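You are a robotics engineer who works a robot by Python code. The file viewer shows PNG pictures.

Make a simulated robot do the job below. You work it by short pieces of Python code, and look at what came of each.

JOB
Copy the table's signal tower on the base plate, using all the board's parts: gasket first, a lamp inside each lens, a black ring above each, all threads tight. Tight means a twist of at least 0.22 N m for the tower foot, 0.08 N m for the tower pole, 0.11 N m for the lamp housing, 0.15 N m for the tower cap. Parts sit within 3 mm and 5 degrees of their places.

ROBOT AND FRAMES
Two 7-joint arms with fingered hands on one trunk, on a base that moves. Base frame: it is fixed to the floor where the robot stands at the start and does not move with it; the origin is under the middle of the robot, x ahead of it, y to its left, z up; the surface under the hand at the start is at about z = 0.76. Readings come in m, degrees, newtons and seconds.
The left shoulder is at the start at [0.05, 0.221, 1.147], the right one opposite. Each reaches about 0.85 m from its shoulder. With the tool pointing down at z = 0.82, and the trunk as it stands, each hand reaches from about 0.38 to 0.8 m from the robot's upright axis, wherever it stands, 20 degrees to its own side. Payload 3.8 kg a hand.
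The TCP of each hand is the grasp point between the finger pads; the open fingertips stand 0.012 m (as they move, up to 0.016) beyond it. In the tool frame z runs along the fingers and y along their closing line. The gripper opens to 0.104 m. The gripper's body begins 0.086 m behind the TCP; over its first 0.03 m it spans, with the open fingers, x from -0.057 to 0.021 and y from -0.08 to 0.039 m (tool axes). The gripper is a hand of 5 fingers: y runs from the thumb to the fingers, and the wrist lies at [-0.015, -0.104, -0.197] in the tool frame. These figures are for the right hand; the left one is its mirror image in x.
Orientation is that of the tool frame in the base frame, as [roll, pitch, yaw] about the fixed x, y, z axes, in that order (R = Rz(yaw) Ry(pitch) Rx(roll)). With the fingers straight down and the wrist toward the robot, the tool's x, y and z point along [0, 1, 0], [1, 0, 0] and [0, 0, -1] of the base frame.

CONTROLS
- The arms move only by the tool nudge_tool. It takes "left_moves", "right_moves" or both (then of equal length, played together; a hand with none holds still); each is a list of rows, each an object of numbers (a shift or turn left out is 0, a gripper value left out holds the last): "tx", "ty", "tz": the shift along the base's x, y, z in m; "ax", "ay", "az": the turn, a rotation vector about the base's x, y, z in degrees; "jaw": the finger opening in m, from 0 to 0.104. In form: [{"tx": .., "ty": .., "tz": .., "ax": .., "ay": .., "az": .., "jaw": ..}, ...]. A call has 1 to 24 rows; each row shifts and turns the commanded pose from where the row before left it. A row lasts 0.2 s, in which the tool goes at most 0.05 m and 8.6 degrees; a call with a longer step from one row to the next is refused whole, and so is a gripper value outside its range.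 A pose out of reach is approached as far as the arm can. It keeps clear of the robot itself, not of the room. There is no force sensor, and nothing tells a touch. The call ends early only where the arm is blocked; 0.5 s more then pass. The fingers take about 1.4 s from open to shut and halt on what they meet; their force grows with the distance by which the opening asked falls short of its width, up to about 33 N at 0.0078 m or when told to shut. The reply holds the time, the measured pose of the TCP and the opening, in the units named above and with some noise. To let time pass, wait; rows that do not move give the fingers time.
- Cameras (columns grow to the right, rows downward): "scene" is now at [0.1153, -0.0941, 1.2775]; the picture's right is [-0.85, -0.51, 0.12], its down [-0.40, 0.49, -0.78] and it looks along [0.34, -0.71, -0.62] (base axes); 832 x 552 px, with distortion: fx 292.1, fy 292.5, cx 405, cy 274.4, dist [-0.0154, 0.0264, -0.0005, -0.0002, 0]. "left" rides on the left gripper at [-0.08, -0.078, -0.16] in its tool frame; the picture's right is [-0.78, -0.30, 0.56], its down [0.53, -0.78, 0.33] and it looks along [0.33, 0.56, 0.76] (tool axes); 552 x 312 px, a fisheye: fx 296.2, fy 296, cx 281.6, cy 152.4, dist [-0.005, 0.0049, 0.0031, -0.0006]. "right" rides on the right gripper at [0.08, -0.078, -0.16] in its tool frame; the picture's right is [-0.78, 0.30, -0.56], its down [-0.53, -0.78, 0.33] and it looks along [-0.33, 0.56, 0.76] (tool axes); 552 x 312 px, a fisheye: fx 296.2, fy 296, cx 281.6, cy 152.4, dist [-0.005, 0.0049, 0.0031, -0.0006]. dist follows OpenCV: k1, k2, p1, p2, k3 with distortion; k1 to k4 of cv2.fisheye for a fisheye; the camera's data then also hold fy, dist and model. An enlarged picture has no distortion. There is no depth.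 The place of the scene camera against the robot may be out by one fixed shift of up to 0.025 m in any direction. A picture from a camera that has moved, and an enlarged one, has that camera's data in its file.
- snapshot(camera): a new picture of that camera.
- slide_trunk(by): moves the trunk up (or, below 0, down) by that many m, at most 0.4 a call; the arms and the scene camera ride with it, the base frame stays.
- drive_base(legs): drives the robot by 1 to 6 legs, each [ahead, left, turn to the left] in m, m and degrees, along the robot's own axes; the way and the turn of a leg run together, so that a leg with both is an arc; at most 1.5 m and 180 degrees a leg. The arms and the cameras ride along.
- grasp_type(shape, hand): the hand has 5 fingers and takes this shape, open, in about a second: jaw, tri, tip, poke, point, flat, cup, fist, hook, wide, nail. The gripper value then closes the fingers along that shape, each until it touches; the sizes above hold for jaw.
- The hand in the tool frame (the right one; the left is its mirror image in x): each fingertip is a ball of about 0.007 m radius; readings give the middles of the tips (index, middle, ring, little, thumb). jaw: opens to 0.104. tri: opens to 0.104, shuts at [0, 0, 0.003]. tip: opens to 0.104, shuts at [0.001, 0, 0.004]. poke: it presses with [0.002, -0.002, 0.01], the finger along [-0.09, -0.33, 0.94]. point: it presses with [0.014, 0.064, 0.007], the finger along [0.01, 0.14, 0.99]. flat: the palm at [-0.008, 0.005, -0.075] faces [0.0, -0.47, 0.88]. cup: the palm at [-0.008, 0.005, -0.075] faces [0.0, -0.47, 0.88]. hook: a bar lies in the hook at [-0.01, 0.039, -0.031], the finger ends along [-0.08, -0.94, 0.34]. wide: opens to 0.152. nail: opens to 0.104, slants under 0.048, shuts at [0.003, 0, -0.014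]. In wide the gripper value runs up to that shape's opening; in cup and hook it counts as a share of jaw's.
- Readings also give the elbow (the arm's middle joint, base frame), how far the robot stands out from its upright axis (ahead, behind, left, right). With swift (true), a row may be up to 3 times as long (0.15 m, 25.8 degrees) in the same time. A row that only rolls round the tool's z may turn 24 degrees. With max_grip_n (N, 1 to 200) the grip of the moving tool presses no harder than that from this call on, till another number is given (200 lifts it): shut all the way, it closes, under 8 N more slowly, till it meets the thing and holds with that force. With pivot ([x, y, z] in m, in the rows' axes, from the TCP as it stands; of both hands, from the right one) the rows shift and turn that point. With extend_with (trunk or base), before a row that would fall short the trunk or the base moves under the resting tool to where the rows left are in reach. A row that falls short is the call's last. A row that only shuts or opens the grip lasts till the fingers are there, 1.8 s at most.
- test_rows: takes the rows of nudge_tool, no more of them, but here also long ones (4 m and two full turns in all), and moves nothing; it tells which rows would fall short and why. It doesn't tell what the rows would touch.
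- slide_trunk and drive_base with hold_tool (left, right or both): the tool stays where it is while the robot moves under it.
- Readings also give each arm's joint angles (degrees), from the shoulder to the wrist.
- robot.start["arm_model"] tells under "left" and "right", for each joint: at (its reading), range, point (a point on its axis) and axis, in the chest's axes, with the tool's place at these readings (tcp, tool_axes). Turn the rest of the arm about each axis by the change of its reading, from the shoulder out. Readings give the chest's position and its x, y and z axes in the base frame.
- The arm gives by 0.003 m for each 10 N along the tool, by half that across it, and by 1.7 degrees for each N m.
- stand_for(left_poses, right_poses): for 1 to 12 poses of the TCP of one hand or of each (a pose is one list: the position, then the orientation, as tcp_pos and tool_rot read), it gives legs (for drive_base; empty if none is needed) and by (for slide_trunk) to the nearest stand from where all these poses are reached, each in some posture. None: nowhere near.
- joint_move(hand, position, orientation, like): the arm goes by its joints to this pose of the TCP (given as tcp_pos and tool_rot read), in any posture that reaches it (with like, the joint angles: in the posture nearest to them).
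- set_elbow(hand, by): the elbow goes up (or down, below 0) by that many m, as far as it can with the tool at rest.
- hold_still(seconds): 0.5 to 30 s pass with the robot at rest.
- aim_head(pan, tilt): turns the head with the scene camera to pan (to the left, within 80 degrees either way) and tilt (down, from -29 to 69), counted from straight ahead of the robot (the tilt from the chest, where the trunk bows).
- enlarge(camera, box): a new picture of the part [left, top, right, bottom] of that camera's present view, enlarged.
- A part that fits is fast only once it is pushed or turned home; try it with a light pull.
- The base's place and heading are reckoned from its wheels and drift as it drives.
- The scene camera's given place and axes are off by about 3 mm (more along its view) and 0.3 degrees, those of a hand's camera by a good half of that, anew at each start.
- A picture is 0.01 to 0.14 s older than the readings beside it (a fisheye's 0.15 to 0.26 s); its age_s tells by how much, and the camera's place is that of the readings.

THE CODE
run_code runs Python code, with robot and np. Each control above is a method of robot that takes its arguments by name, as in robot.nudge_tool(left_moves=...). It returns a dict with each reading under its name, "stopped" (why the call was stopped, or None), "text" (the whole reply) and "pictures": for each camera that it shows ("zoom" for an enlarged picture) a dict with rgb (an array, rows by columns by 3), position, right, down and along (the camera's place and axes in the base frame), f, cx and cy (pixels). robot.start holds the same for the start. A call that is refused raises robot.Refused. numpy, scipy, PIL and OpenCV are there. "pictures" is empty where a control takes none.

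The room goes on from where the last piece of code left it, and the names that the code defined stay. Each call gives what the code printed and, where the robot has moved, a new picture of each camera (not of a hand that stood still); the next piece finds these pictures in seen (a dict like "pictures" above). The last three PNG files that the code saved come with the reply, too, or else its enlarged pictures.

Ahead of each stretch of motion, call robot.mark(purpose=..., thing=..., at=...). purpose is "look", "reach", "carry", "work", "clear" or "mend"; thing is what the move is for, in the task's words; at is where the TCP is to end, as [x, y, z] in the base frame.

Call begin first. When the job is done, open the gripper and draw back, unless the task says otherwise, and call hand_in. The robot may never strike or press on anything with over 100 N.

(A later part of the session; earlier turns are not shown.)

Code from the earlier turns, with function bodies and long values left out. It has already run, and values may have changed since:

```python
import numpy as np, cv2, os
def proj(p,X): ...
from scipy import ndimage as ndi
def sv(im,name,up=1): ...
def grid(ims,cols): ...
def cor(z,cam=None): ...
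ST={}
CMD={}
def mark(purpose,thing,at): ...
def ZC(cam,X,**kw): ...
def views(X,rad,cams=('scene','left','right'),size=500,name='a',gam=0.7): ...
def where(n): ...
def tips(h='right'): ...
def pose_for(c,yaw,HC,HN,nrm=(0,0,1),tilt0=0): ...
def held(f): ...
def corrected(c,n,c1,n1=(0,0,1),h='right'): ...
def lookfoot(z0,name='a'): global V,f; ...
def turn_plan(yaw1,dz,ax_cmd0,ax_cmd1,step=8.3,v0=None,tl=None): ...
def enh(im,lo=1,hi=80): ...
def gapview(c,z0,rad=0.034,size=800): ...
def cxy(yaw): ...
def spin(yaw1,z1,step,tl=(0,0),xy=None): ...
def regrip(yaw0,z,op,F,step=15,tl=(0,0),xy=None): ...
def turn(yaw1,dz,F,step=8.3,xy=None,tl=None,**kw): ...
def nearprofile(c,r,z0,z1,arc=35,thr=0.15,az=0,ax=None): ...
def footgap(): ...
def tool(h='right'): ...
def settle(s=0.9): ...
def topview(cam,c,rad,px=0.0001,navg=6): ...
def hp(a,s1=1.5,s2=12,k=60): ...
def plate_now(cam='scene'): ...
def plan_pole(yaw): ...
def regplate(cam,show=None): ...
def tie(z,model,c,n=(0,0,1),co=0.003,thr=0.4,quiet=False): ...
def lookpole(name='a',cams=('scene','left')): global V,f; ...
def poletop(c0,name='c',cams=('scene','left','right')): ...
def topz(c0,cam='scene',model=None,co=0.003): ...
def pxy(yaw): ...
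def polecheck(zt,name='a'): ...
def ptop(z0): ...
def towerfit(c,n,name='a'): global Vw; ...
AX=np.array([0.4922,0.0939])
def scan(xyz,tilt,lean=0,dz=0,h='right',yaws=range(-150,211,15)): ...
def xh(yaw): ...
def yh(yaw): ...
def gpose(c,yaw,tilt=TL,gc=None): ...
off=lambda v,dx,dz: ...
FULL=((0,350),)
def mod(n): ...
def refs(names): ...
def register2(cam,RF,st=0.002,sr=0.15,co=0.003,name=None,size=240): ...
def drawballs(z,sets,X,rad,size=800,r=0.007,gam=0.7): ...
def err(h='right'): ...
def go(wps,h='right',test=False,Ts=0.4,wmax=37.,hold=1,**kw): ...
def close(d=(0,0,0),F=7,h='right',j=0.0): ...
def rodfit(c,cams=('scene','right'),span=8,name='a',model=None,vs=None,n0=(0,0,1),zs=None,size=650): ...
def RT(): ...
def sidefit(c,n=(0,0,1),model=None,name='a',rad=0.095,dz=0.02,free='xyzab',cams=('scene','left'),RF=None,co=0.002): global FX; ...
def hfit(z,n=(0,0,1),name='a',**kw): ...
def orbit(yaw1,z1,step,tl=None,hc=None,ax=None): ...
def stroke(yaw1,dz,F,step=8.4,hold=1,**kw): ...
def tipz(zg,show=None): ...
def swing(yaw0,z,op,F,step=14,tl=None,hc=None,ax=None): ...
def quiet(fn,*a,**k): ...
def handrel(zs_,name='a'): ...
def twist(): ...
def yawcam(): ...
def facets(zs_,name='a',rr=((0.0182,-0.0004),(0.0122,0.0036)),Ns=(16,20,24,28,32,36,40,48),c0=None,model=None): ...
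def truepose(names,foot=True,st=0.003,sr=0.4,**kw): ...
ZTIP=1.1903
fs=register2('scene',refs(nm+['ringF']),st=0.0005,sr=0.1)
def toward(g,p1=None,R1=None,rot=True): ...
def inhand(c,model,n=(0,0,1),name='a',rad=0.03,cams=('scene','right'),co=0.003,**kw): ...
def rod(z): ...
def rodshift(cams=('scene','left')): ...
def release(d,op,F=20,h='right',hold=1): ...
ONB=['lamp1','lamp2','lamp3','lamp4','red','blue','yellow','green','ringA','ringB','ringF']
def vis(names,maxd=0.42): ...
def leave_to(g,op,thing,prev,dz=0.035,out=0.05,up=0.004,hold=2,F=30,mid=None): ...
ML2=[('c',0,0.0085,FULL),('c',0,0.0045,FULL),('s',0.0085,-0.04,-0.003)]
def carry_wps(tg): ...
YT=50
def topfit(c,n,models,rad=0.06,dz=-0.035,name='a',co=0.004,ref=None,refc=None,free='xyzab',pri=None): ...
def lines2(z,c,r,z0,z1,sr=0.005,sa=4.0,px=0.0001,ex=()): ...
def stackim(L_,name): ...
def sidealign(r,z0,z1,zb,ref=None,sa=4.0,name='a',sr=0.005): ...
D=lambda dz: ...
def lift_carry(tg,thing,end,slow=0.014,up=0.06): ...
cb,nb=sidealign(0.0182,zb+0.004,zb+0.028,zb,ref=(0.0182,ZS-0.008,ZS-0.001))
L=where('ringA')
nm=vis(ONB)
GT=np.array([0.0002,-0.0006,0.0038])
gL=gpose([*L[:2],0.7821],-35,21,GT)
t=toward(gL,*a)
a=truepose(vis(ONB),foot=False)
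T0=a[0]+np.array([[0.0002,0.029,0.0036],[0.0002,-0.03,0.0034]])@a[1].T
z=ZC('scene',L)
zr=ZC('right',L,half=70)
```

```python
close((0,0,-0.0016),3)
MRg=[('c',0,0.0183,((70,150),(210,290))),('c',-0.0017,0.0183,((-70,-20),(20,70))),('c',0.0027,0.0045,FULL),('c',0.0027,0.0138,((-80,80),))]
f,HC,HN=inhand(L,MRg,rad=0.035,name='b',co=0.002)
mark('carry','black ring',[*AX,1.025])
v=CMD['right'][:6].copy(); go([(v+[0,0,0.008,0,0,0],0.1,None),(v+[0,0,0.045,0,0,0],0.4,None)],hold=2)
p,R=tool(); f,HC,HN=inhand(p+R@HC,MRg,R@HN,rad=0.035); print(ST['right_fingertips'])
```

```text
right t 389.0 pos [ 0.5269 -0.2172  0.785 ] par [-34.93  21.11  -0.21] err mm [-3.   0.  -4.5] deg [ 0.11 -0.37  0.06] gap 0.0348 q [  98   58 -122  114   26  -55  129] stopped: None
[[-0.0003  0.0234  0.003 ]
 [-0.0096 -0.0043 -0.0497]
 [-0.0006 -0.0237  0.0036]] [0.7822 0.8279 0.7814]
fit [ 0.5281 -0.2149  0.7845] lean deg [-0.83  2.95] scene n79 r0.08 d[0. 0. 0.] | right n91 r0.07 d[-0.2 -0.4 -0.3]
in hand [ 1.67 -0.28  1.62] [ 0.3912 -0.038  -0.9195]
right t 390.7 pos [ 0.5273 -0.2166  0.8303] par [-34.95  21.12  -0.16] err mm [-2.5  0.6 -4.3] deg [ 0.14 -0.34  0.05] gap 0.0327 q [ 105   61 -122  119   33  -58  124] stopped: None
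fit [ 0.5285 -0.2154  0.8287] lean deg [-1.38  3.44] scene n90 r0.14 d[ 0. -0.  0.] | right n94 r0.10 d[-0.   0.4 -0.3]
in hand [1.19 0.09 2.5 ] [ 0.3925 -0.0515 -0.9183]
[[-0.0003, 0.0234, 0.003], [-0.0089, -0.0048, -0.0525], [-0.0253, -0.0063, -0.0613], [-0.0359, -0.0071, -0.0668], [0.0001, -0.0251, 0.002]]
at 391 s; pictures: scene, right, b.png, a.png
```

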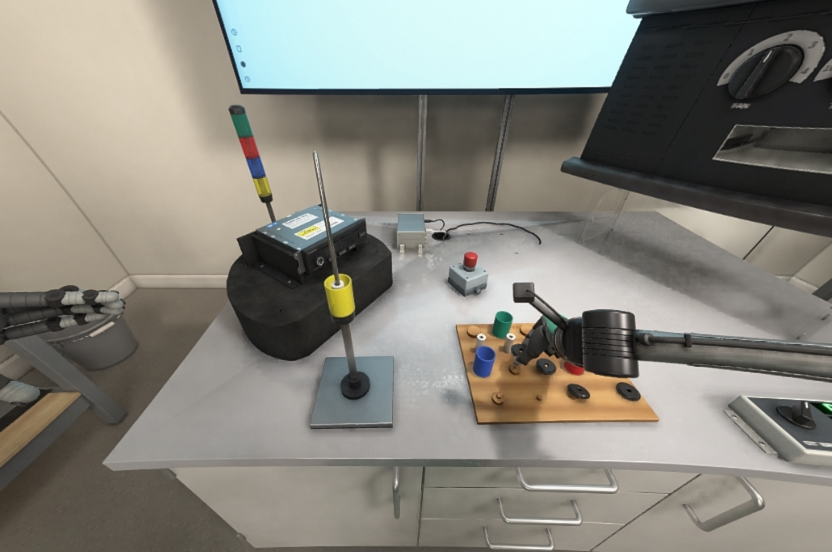

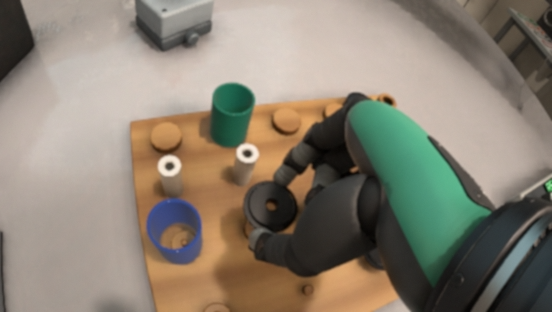

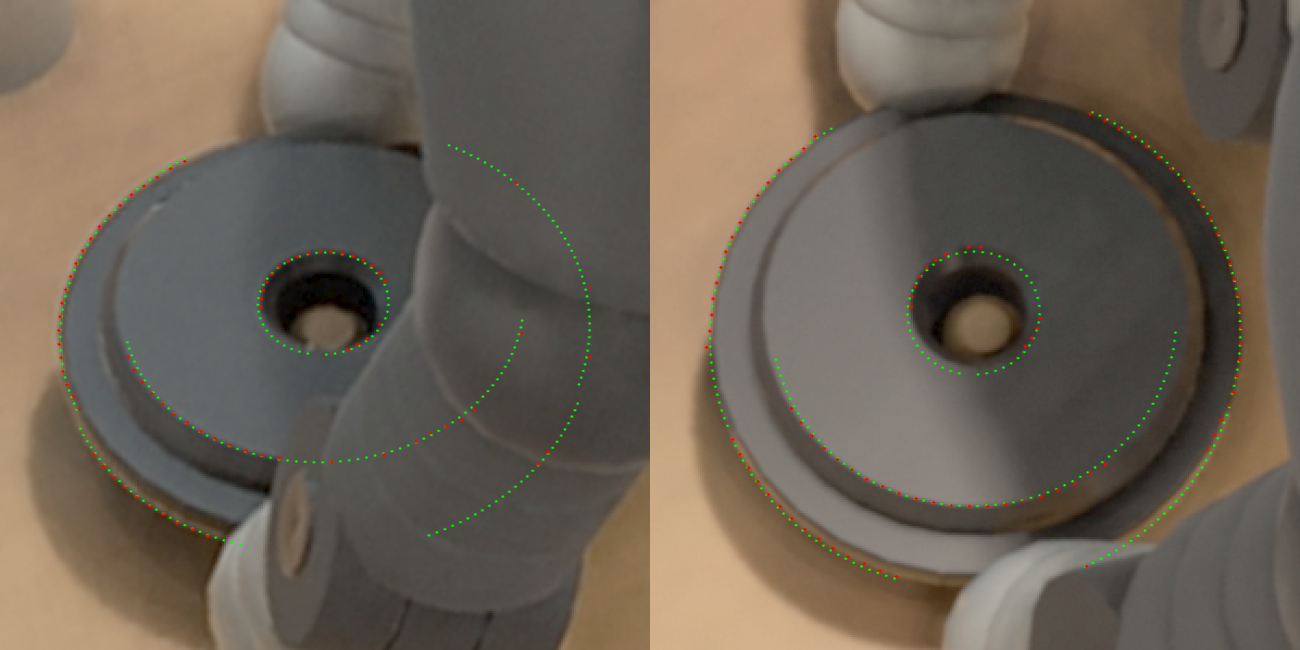

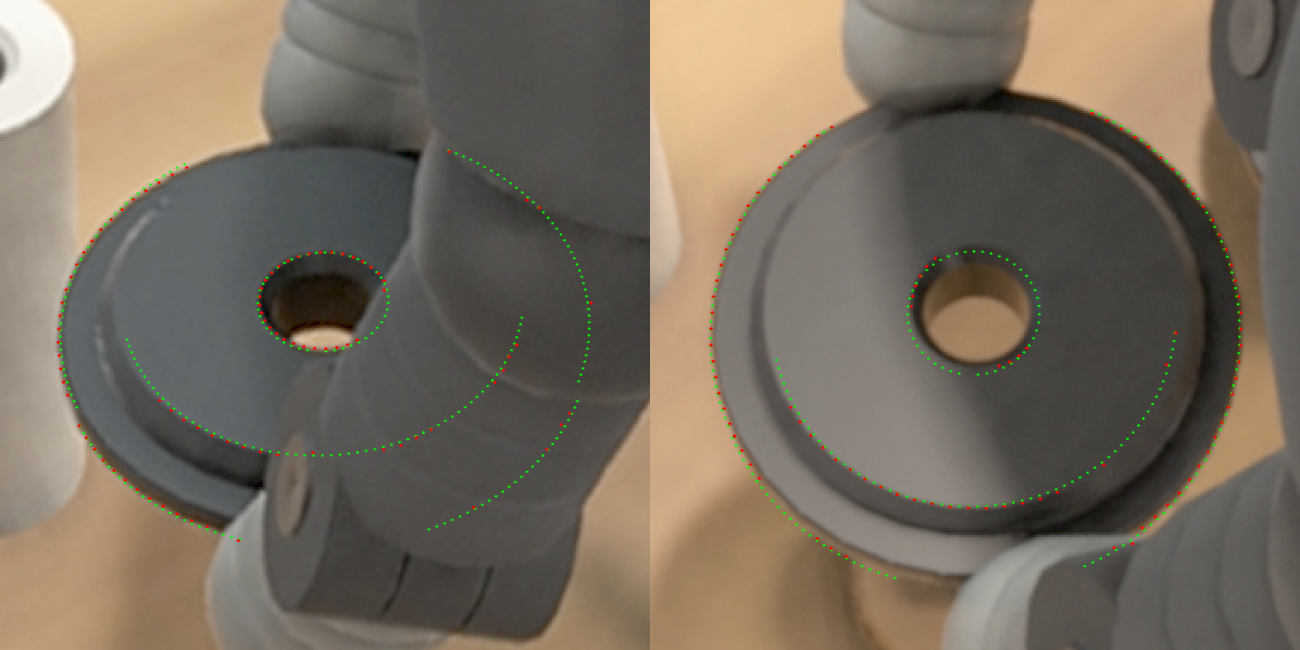

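```python
ONB.remove('ringA'); HC=np.array([0.0012,-0.0002,0.002]); HN=np.array([0.375,-0.02,-0.9268])
tg=pose_for(rod(ZTIP+0.005+0.011),YT,HC,HN,tilt0=21); print(tg)
go(carry_wps(tg),hold=2,Ts=0.5)
Vw=views([*AX,1.2],0.032,size=650,name='b'); print(ST['right_fingertips'])
```

```text
[ 0.4947  0.0929  1.2077 50.     22.0245  1.2362]
right t 395.1 pos [0.4947 0.0926 1.2073] par [50.27 21.99  0.82] err mm [-0.7  0.6 -3.7] deg [ 0.27 -0.28  0.12] gap 0.0326 q [124  19 -87  72 125 -69  14] stopped: None
[[-0.0003, 0.0234, 0.003], [-0.0089, -0.0048, -0.0525], [-0.0253, -0.0063, -0.0613], [-0.0359, -0.0071, -0.0668], [0.0001, -0.0251, 0.002]]
at 395 s; pictures: scene, right, b.png
```

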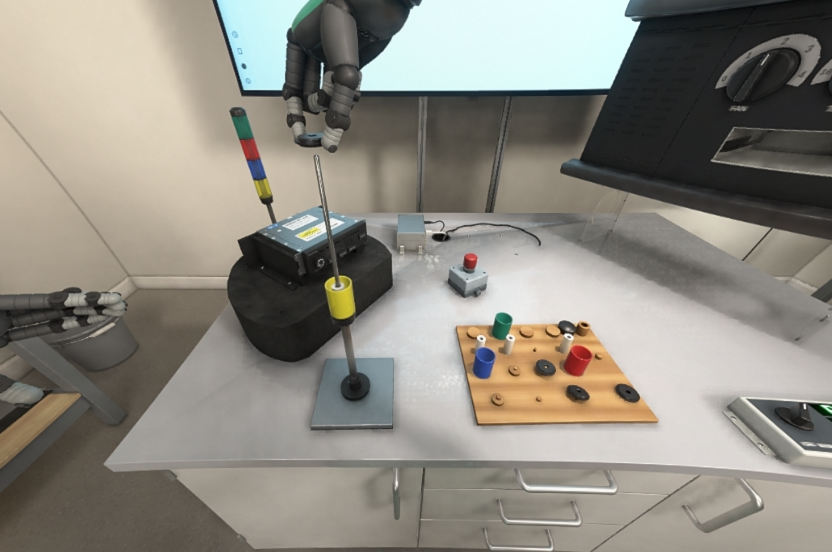

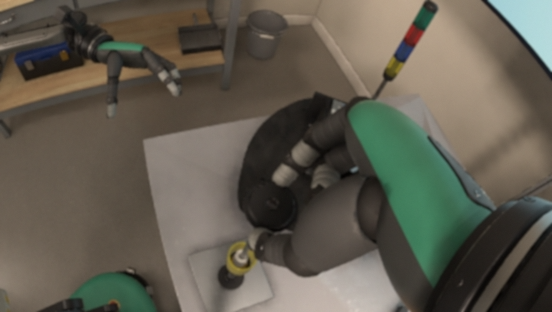

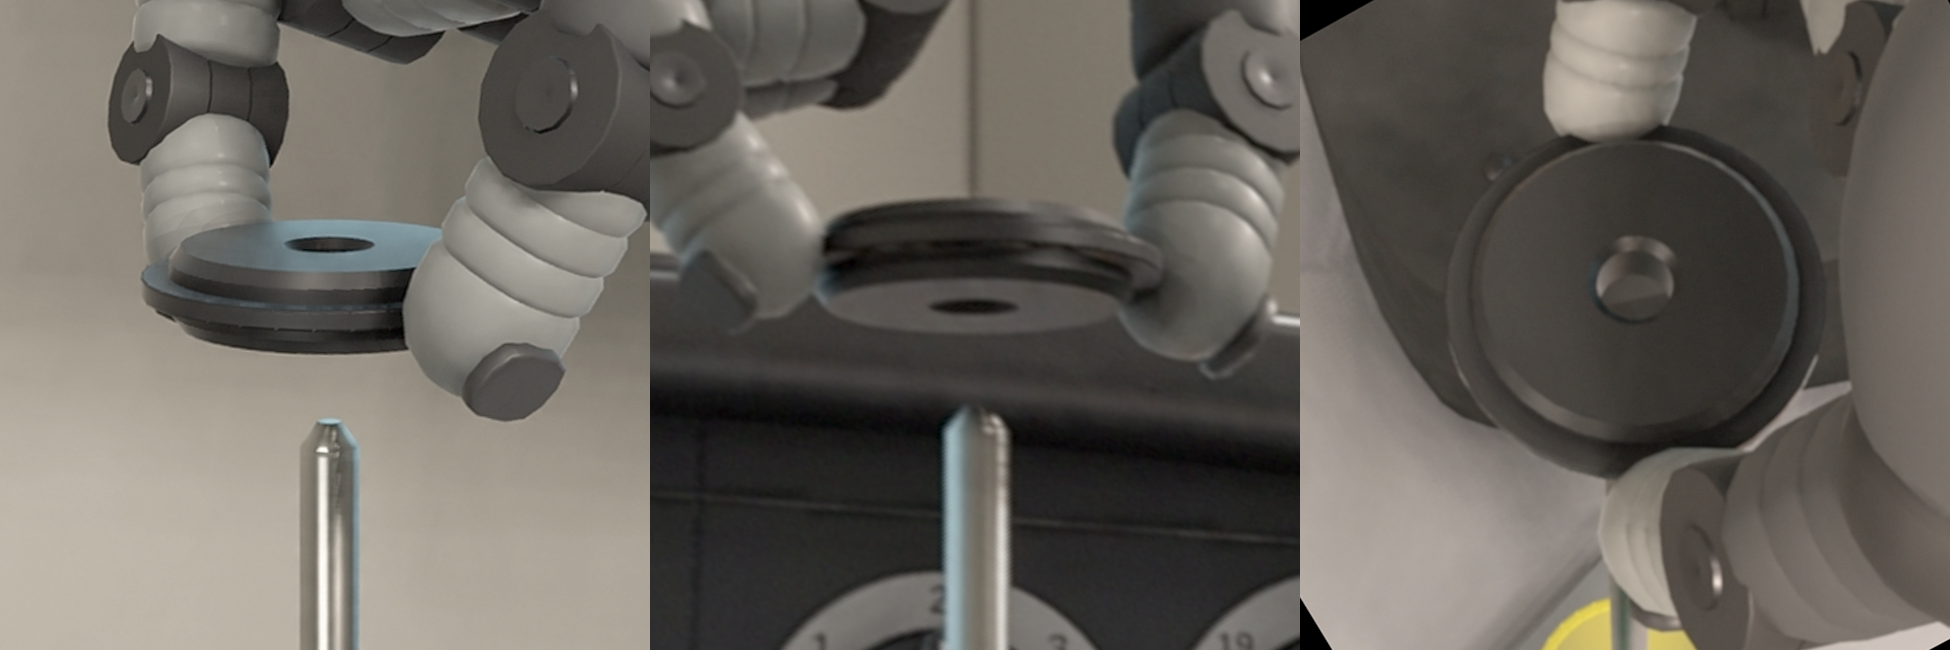

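```python
MRs=([('c',0.0032,0.0045,FULL),('c',0.0032,0.0138,((0,350),)),('c',0,0.0183,((-100,10),)),('c',-0.0018,0.0183,((-90,10),)),('c',-0.005,0.0138,((-70,20),))],
     [('c',-0.005,0.0045,FULL),('c',-0.005,0.0138,((60,300),)),('c',0.0022,0.015,((-50,50),))])
f=topfit(rod(1.205),(0,0,1),MRs,rad=0.045,dz=-0.02,co=0.002); print((f['c']-rod(f['c'][2]))*1e3)
t=CMD['right'][:6].copy()
E=lambda dz,k=1.0:t+[-dz*0.002*k,-dz*0.0028*k,dz,0,0,0]
go([(E(-0.006),0.1,None),(E(-0.024),0.1,None),(E(-0.09),0.3,None)],hold=2)
rodshift(); Vw=views([*AX,1.115],0.032,size=650,name='b'); print(ST['right_fingertips'])
```

```text
scene ref aside 0.06; left ref aside 0.49; fit [0.4923 0.0943 1.2053] lean deg [-0.08  0.67] scene n148 r0.13 d[-0.  -0.1 -0.2] | left n51 r0.11 d[0.  0.1 0.2]
[-0.7253  0.4256  0.    ]
right t 398.2 pos [0.4944 0.0915 1.1157] par [50.17 22.05  0.92] err mm [-1.3 -0.8 -5.3] deg [ 0.23 -0.17  0.06] gap 0.0326 q [118  24 -92  83 121 -59  15] stopped: None
rod top aside mm {'scene': 0.36, 'left': 0.3}
[[-0.0003, 0.0234, 0.003], [-0.0089, -0.0048, -0.0525], [-0.0253, -0.0063, -0.0613], [-0.0359, -0.0071, -0.0668], [0.0001, -0.0251, 0.002]]
at 398 s; pictures: scene, right, a.png, b.png
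```

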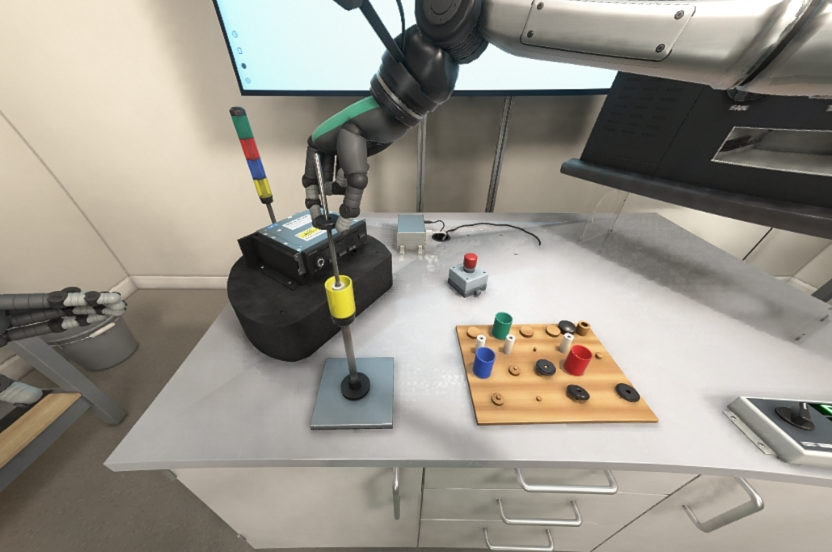

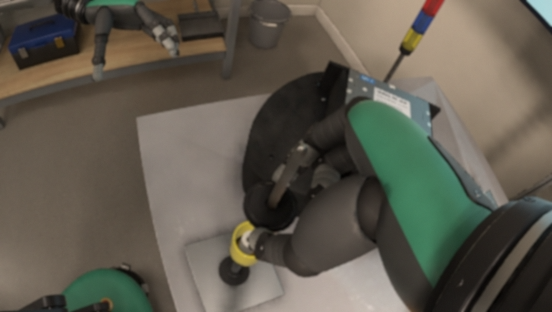

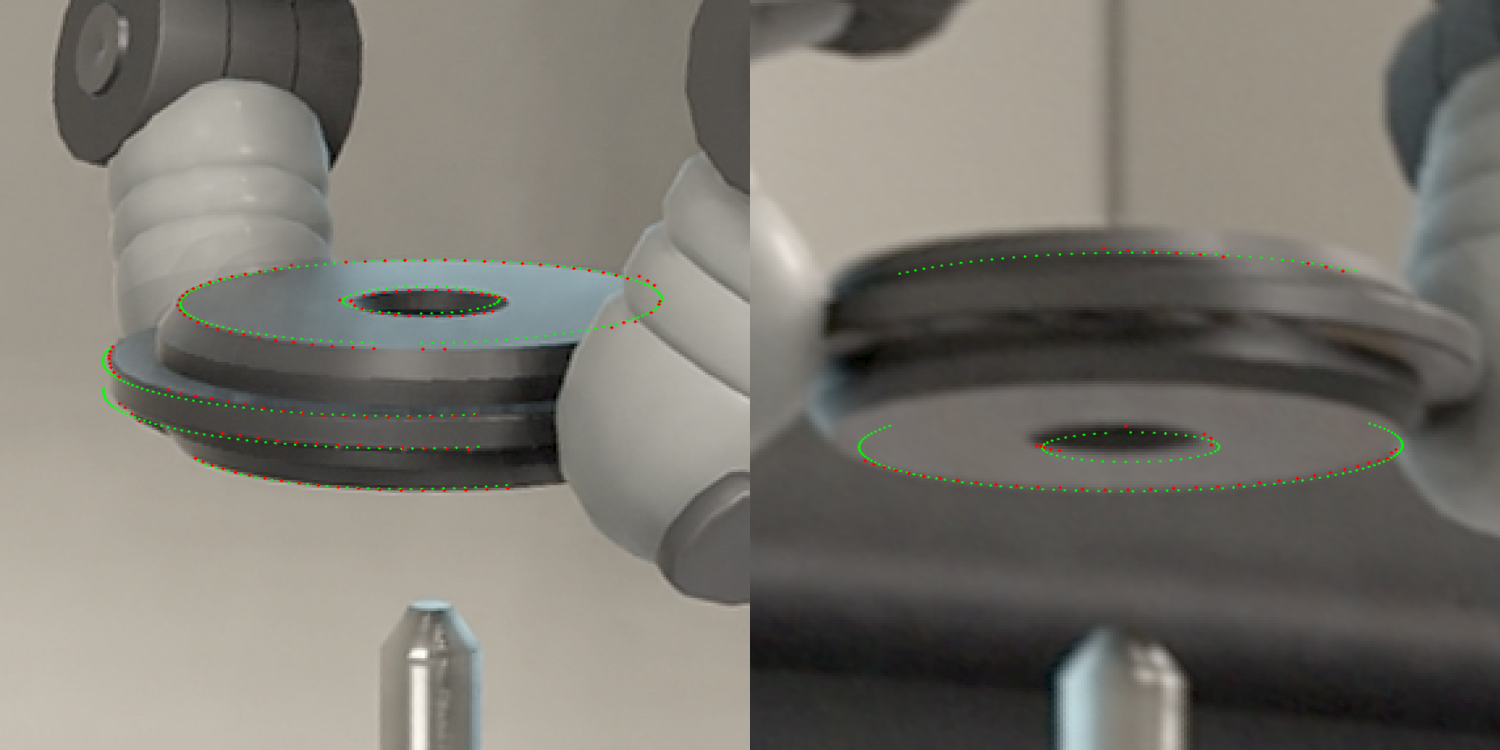

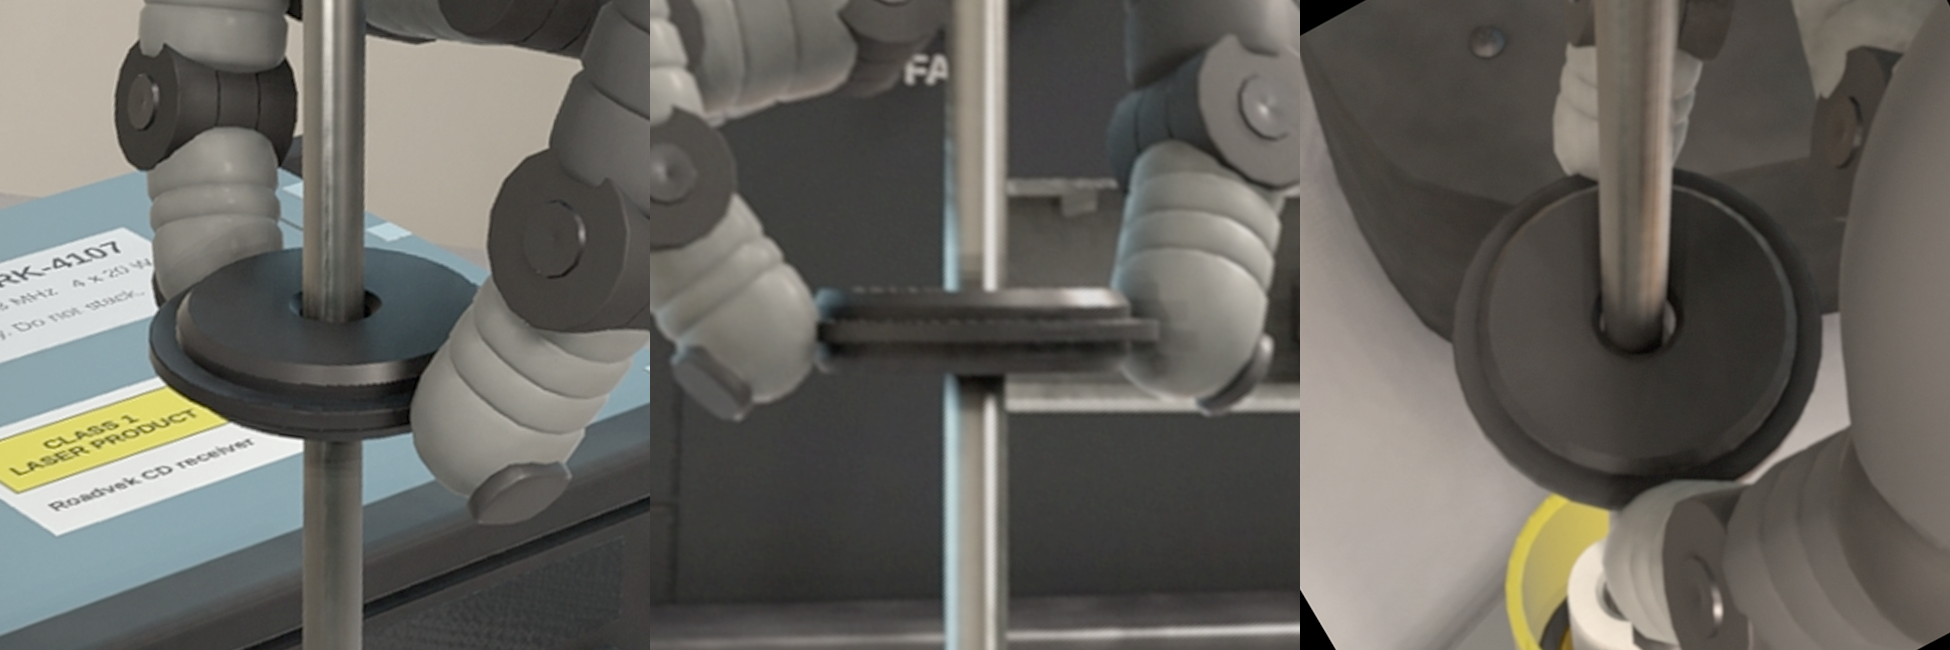

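```python
t=CMD['right'][:6].copy()
go([(E(-0.078),0.35,None),(E(-0.0895),0.1,None)],hold=2)
Vw=views([*AX,1.022],0.032,size=700,name='b',cams=('scene','left'))
```

```text
right t 400.7 pos [0.495  0.0931 1.0272] par [50.18 22.04  0.97] err mm [-0.9  0.6 -4.3] deg [ 0.2  -0.15  0.08] gap 0.0325 q [110  25 -96  88 114 -50  14] stopped: None
at 401 s; pictures: scene, right, b.png
```

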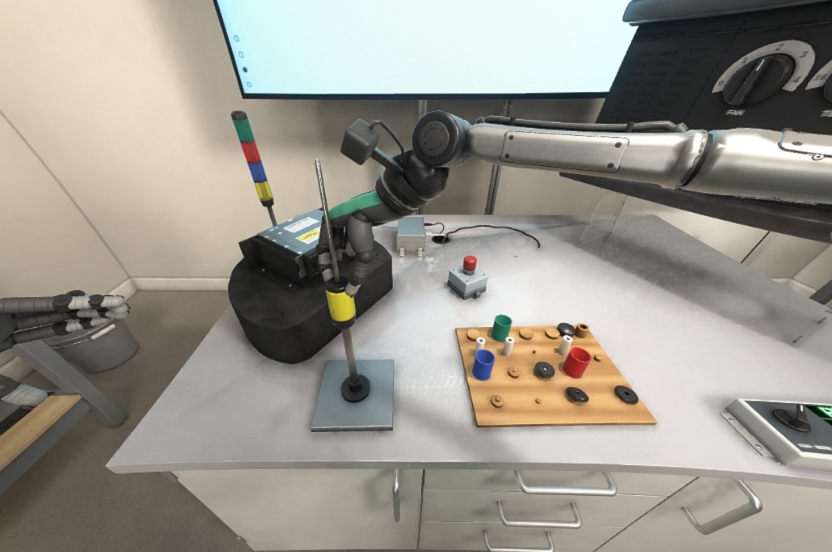

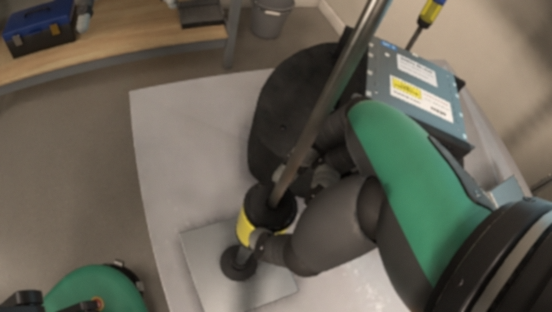

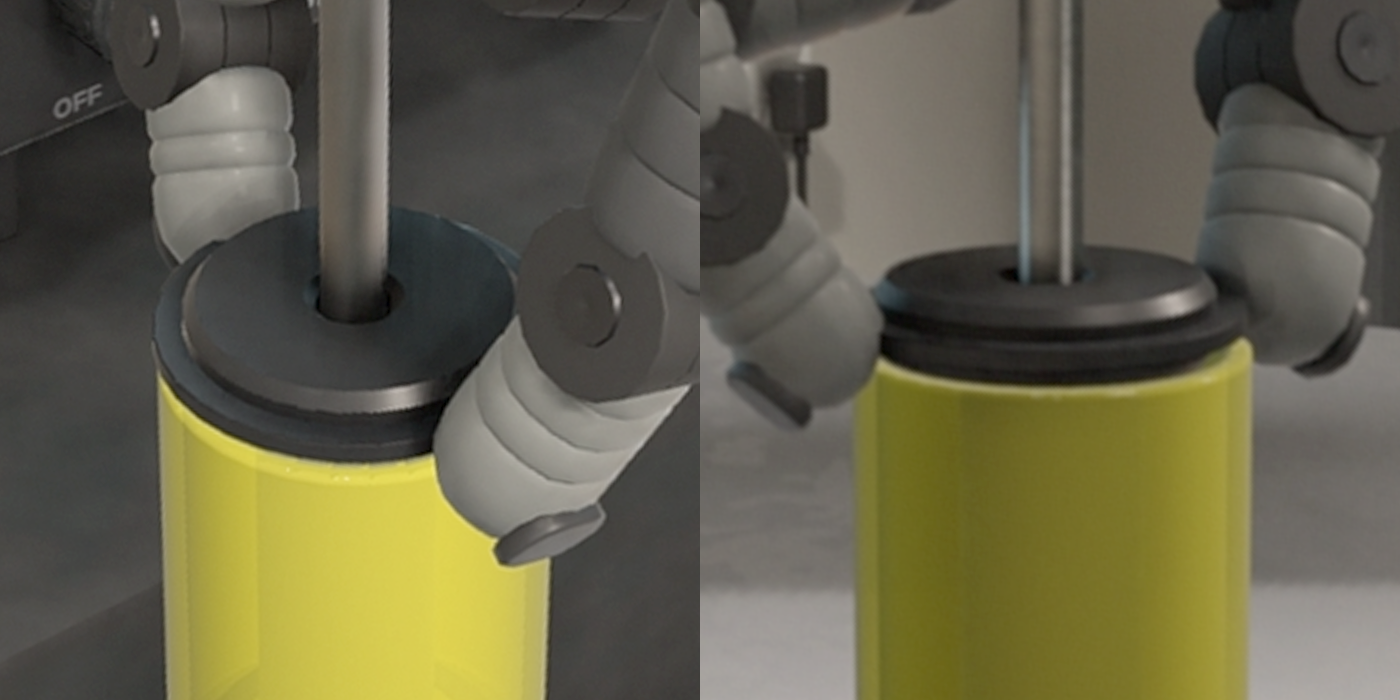

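```python
release((0,0,-0.0008),0.052,F=8,hold=1)
Vw=views([*AX,1.015],0.032,size=700,name='b',cams=('scene','left'))
L=where('lamp1'); gL=gpose([*L[:2],L[2]-0.008],38,21,GT)
go([(off(CMD['right'][:6],-0.05,0),1,None),(gL+[0,0,0.07,0,0,0],1,None),(gL,1,None)],test=True)
```

```text
right t 402.9 pos [0.4944 0.092  1.0268] par [50.11 22.    0.88] err mm [-1.4 -0.5 -3.8] deg [ 0.24 -0.23 -0.02] gap 0.0522 q [110  26 -96  89 114 -49  14] stopped: None
13 rows: every row is in reach
right fingertips at the last pose, as now bent (base frame): [[0.529, -0.803, 0.8], [0.526, -0.848, 0.845], [0.538, -0.862, 0.847], [0.547, -0.872, 0.849], [0.486, -0.855, 0.801]]
at 403 s; pictures: scene, right, b.png
```

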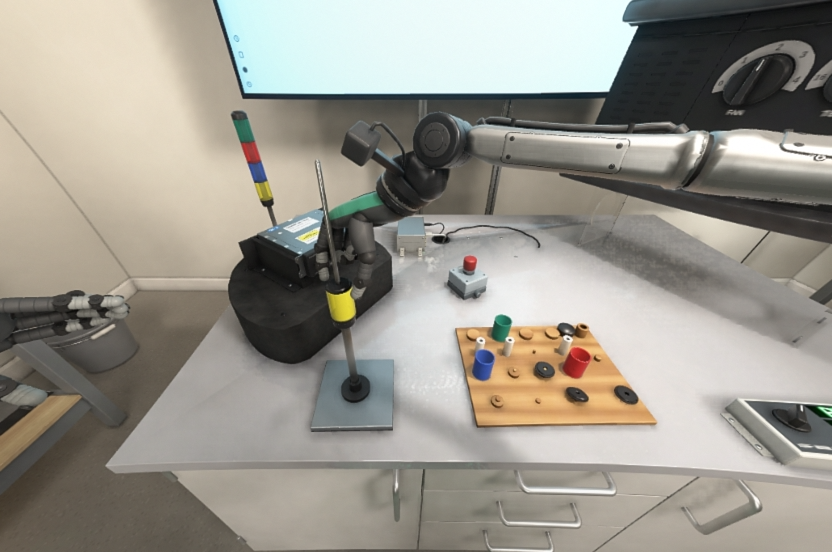

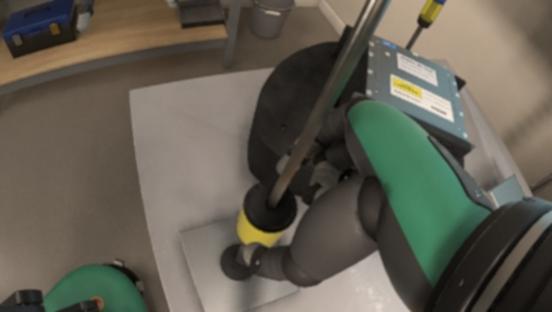

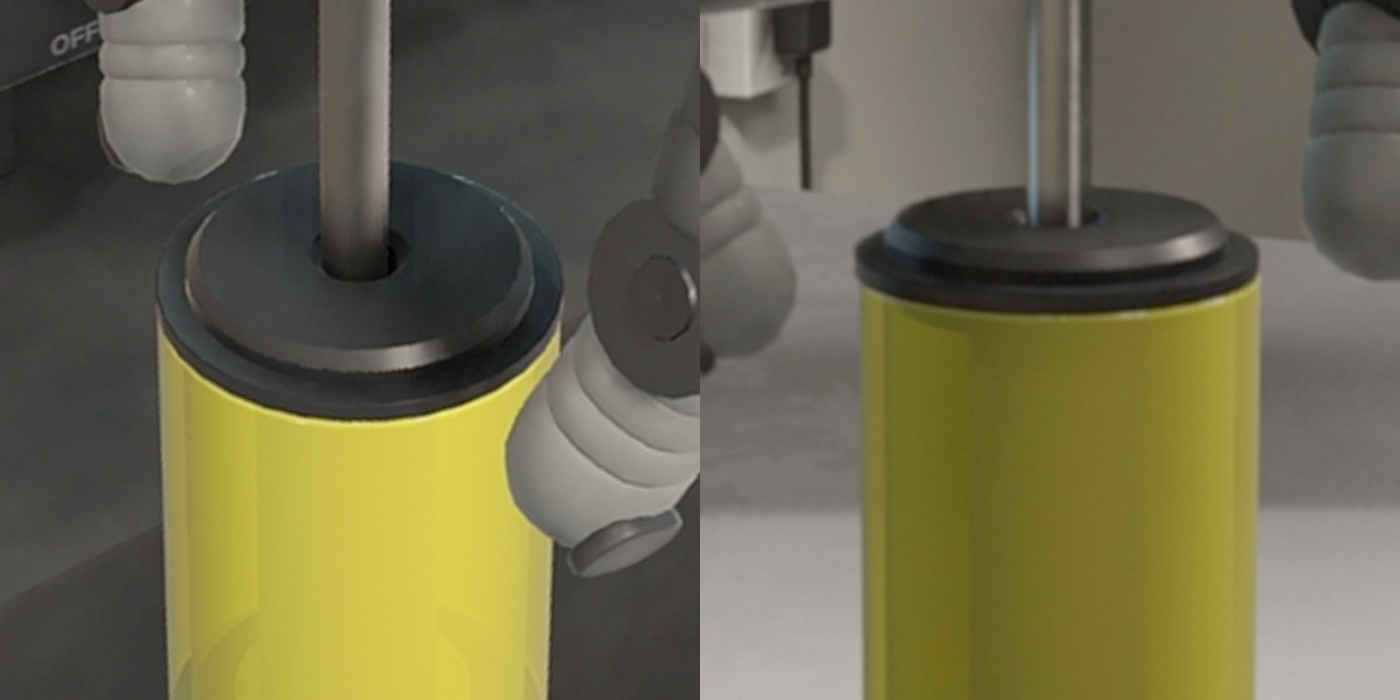

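```python
MRt=[('c',0.0032,0.0138,((-90,90),)),('c',0,0.0183,((60,130),(230,300))),('c',-0.0018,0.0183,((-80,80),)),('s',0.0182,-0.04,-0.004)]
def ringz(z,name='a'): 
    f=sidefit(rod(z),model=MRt,rad=0.04,dz=-0.015,name=name,co=0.002); return f['c'][2]
ZR=[ringz(1.022,'b')]
leave_to(gL,0.03,'lamp','black ring',up=0.004)
nm=vis(ONB); print(nm); a=truepose(nm,foot=False); print('to go',(gL[:3]-a[0])*1e3)
Vw=views(L+[0,0,0.01],0.07,cams=('scene','right'),size=800)
```

```text
reg scene [-0.01  0.08  0.11] [-0.01 -0.01 -0.  ] [(96, 0.13), (60, 0.11)]
reg left [ 0.74  0.16 -1.23] [0.   0.08 0.02] [(110, 0.13), (70, 0.15)]
fit [0.4925 0.0932 1.0228] lean deg [ 0.28 -0.19] scene n126 r0.07 d[ 0. -0.  0.] | left n160 r0.13 d[-0.   0.  -0.1]
right t 406.0 pos [ 0.5782 -0.1559  0.8436] par [38.05 20.99 -0.43] err mm [-1.8 -0.3 -4.6] deg [ 0.24 -0.32 -0.11] gap 0.0287 q [ 89  49 -97  79 119 -42 -18] stopped: None
['lamp1', 'blue']
reg right [-0.55 -0.98 -0.15] [0.19 0.05 0.31] [(64, 0.04), (112, 0.04)]
true [ 0.5777 -0.1568  0.8434] -CMD mm [-2.38 -1.27 -4.78] deg [ 0.428 -0.268  0.205]
to go [  0.8797   2.0664 -34.5608]
at 406 s; pictures: scene, right, b.png, a.png
```

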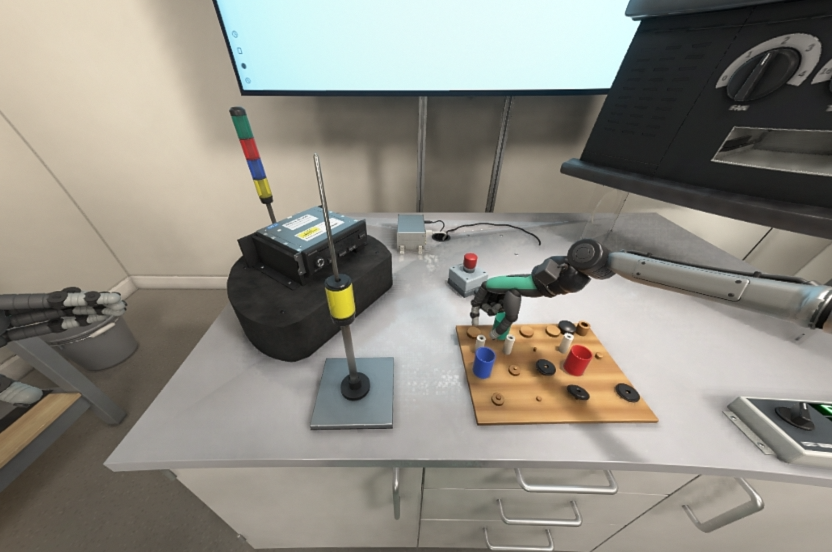

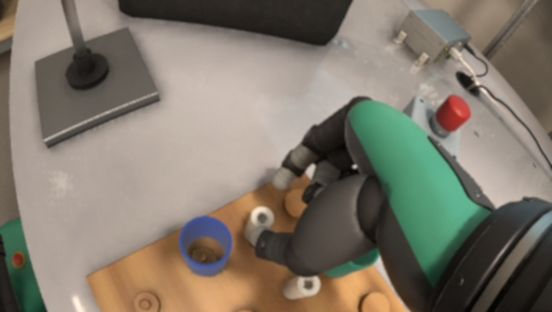

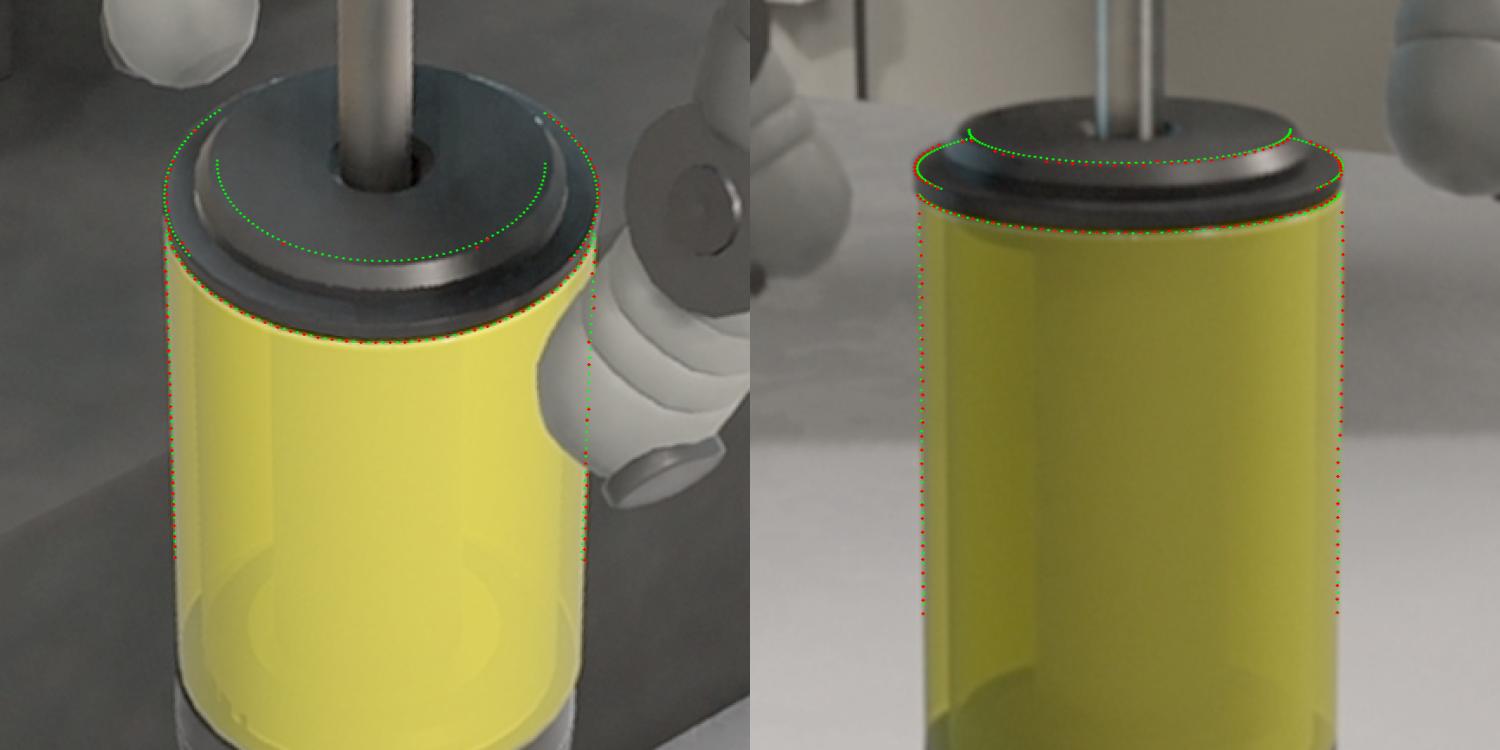

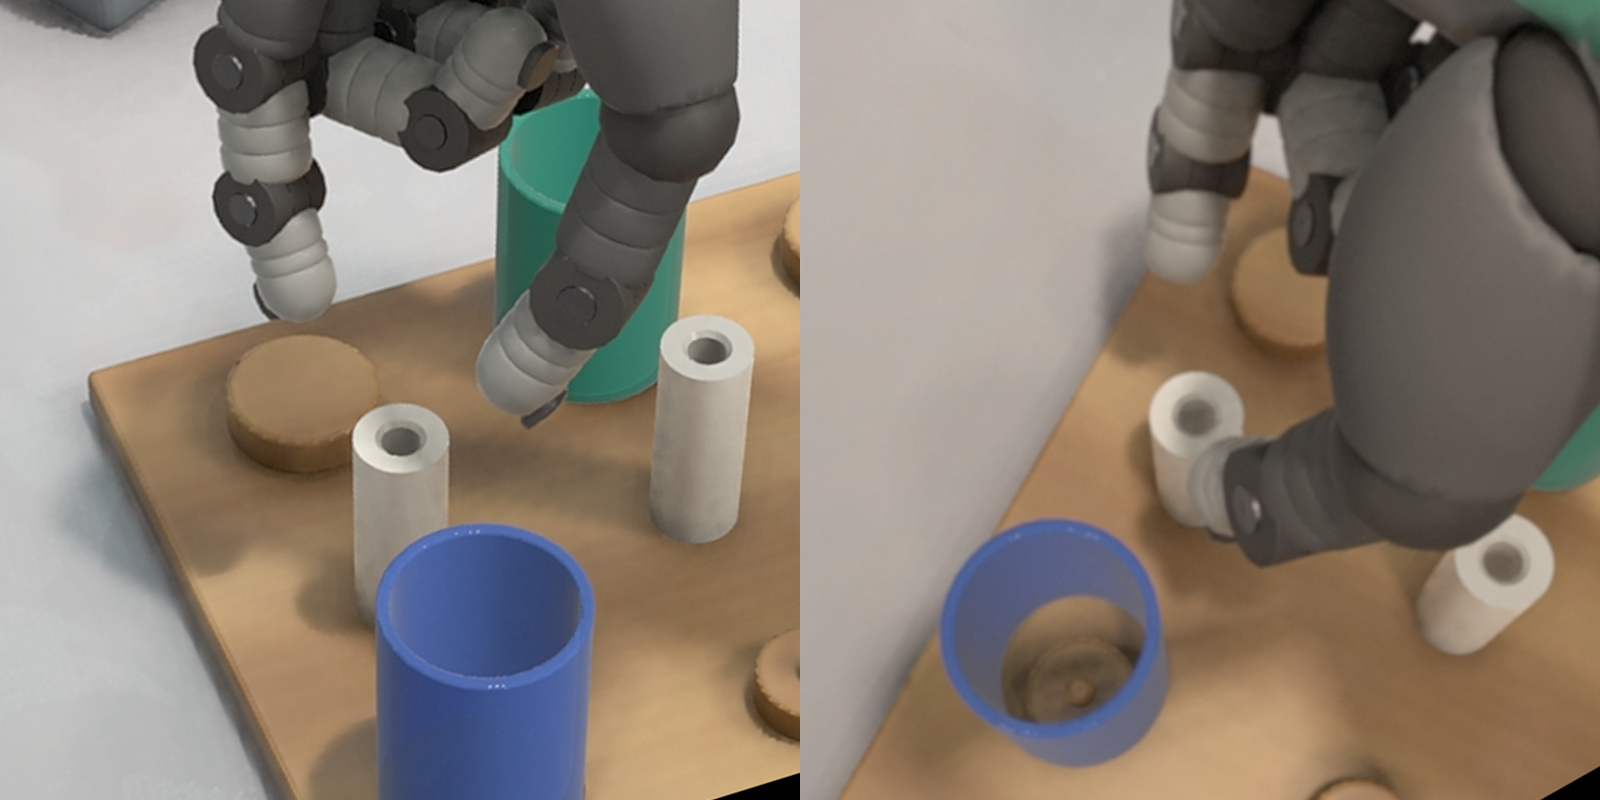

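```python
t=toward(gL,*a)
go([(t,0.25,None)],hold=0)
close(F=4)
f,HC,HN=inhand(L+[0,0,0.001],ML2,rad=0.045,name='b')
```

```text
right t 407.6 pos [ 0.579  -0.1534  0.8092] par [37.83 20.7  -0.01] err mm [-2.   0.1 -4.4] deg [ 0.06 -0.38 -0.03] gap 0.0287 q [ 85  47 -97  76 119 -40 -21] stopped: None
right t 408.9 pos [ 0.5789 -0.1535  0.8091] par [37.83 20.69 -0.  ] err mm [-2.1  0.1 -4.5] deg [ 0.05 -0.38 -0.02] gap 0.0126 q [ 85  47 -97  76 119 -40 -21] stopped: None
[[ 0.0007  0.0117  0.0038]
 [-0.0089 -0.0027 -0.0502]
 [ 0.0002 -0.0162  0.0015]] [0.8058 0.8529 0.8078]
fit [ 0.5773 -0.1536  0.8153] lean deg [1.79 1.26] scene n119 r0.05 d[-0. -0. -0.] | right n118 r0.03 d[0.3 0.1 0.5]
in hand [ 3.   -0.98 -6.03] [ 0.3514  0.0383 -0.9355]
at 409 s; pictures: scene, right, b.png
```

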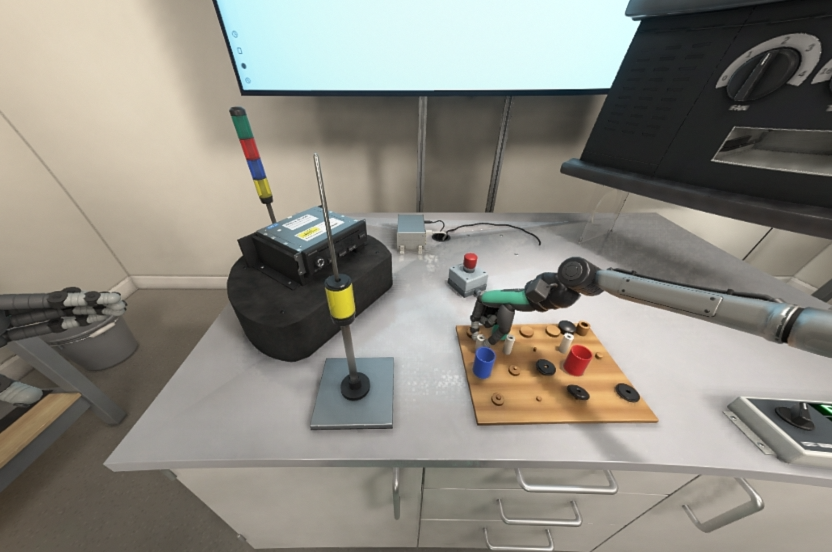

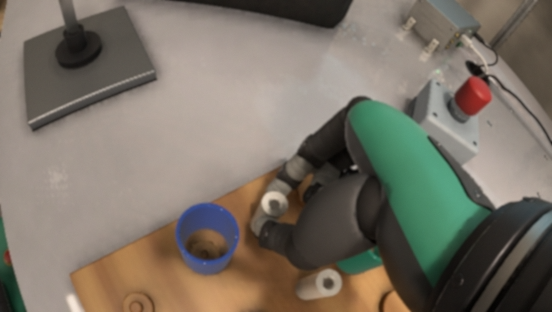

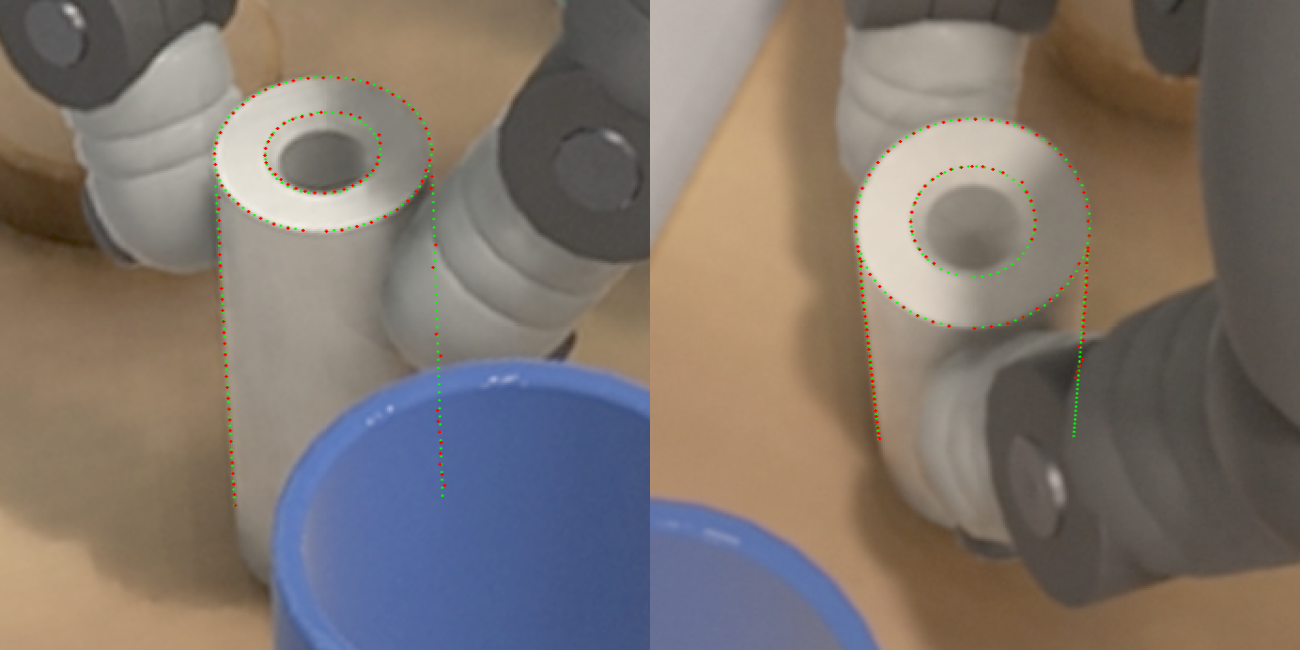

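```python
def zedge(zg,r,cam='scene',span=0.005,far=False):
    """height of a cylinder's lower rim, from its outline in a side view tied to the rod's tip"""
    z=views([*AX,zg],0.03,cams=(cam,),name=None)[cam]; zc=cor(z); o=zc['position']; c=rod(zg); d=(o-c)*[1,1,0]; d/=np.linalg.norm(d); e=np.cross([0,0,1.],d)
    I=ndi.gaussian_filter(np.sqrt(z['rgb'].astype(np.float32)+4),(1,1,0)); zz=np.arange(zg-span,zg+span,0.00005); th=np.radians(np.linspace(-35,35,29)); s=-1 if far else 1
    P=np.r_[c[:2],0]+r*(s*np.cos(th)[None,:,None]*d+np.sin(th)[None,:,None]*e)+zz[:,None,None]*np.array([0,0,1.]); uv=proj(zc,P.reshape(-1,3))
    V=np.stack([ndi.map_coordinates(I[...,k],uv.T[::-1],order=1).reshape(len(zz),-1) for k in range(3)],2); G=np.linalg.norm(ndi.gaussian_filter1d(V,3,axis=0,order=1),axis=2).mean(1)
    return zz[np.argmax(G)]
tg=pose_for(rod(ZTIP+0.0432+0.012),YT,HC,HN,tilt0=21); print(tg)
lift_carry(tg,'lamp',[*AX,1.063]); ONB.remove('lamp1')
p,R=tool(); zb=zedge((p+R@HC)[2]-0.0432,0.0085); print('bottom',zb)
cb,nb=sidealign(0.0085,zb+0.002,zb+0.04,zb)
Vw=views([*AX,1.215],0.045,size=650,name='b')
```

```text
[ 0.4945  0.0944  1.2388 50.     20.57   -2.3429]
right t 413.7 pos [0.4925 0.0942 1.239 ] par [49.98 20.69 -2.55] err mm [-2.2  0.1 -4.4] deg [ 0.22 -0.04 -0.1 ] gap 0.0099 q [128  19 -87  72 125 -68  15] stopped: None
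bottom 1.2003418682258802
scene off mm -1.27 lean 1.7 ref -0.05 score 1.55 0.94
left off mm -0.62 lean 1.7 ref 1.75 score 1.25 1.23
offset mm [0.05 1.34] lean deg [-0.91 -2.03]
at 414 s; pictures: scene, right, a.png, b.png
```

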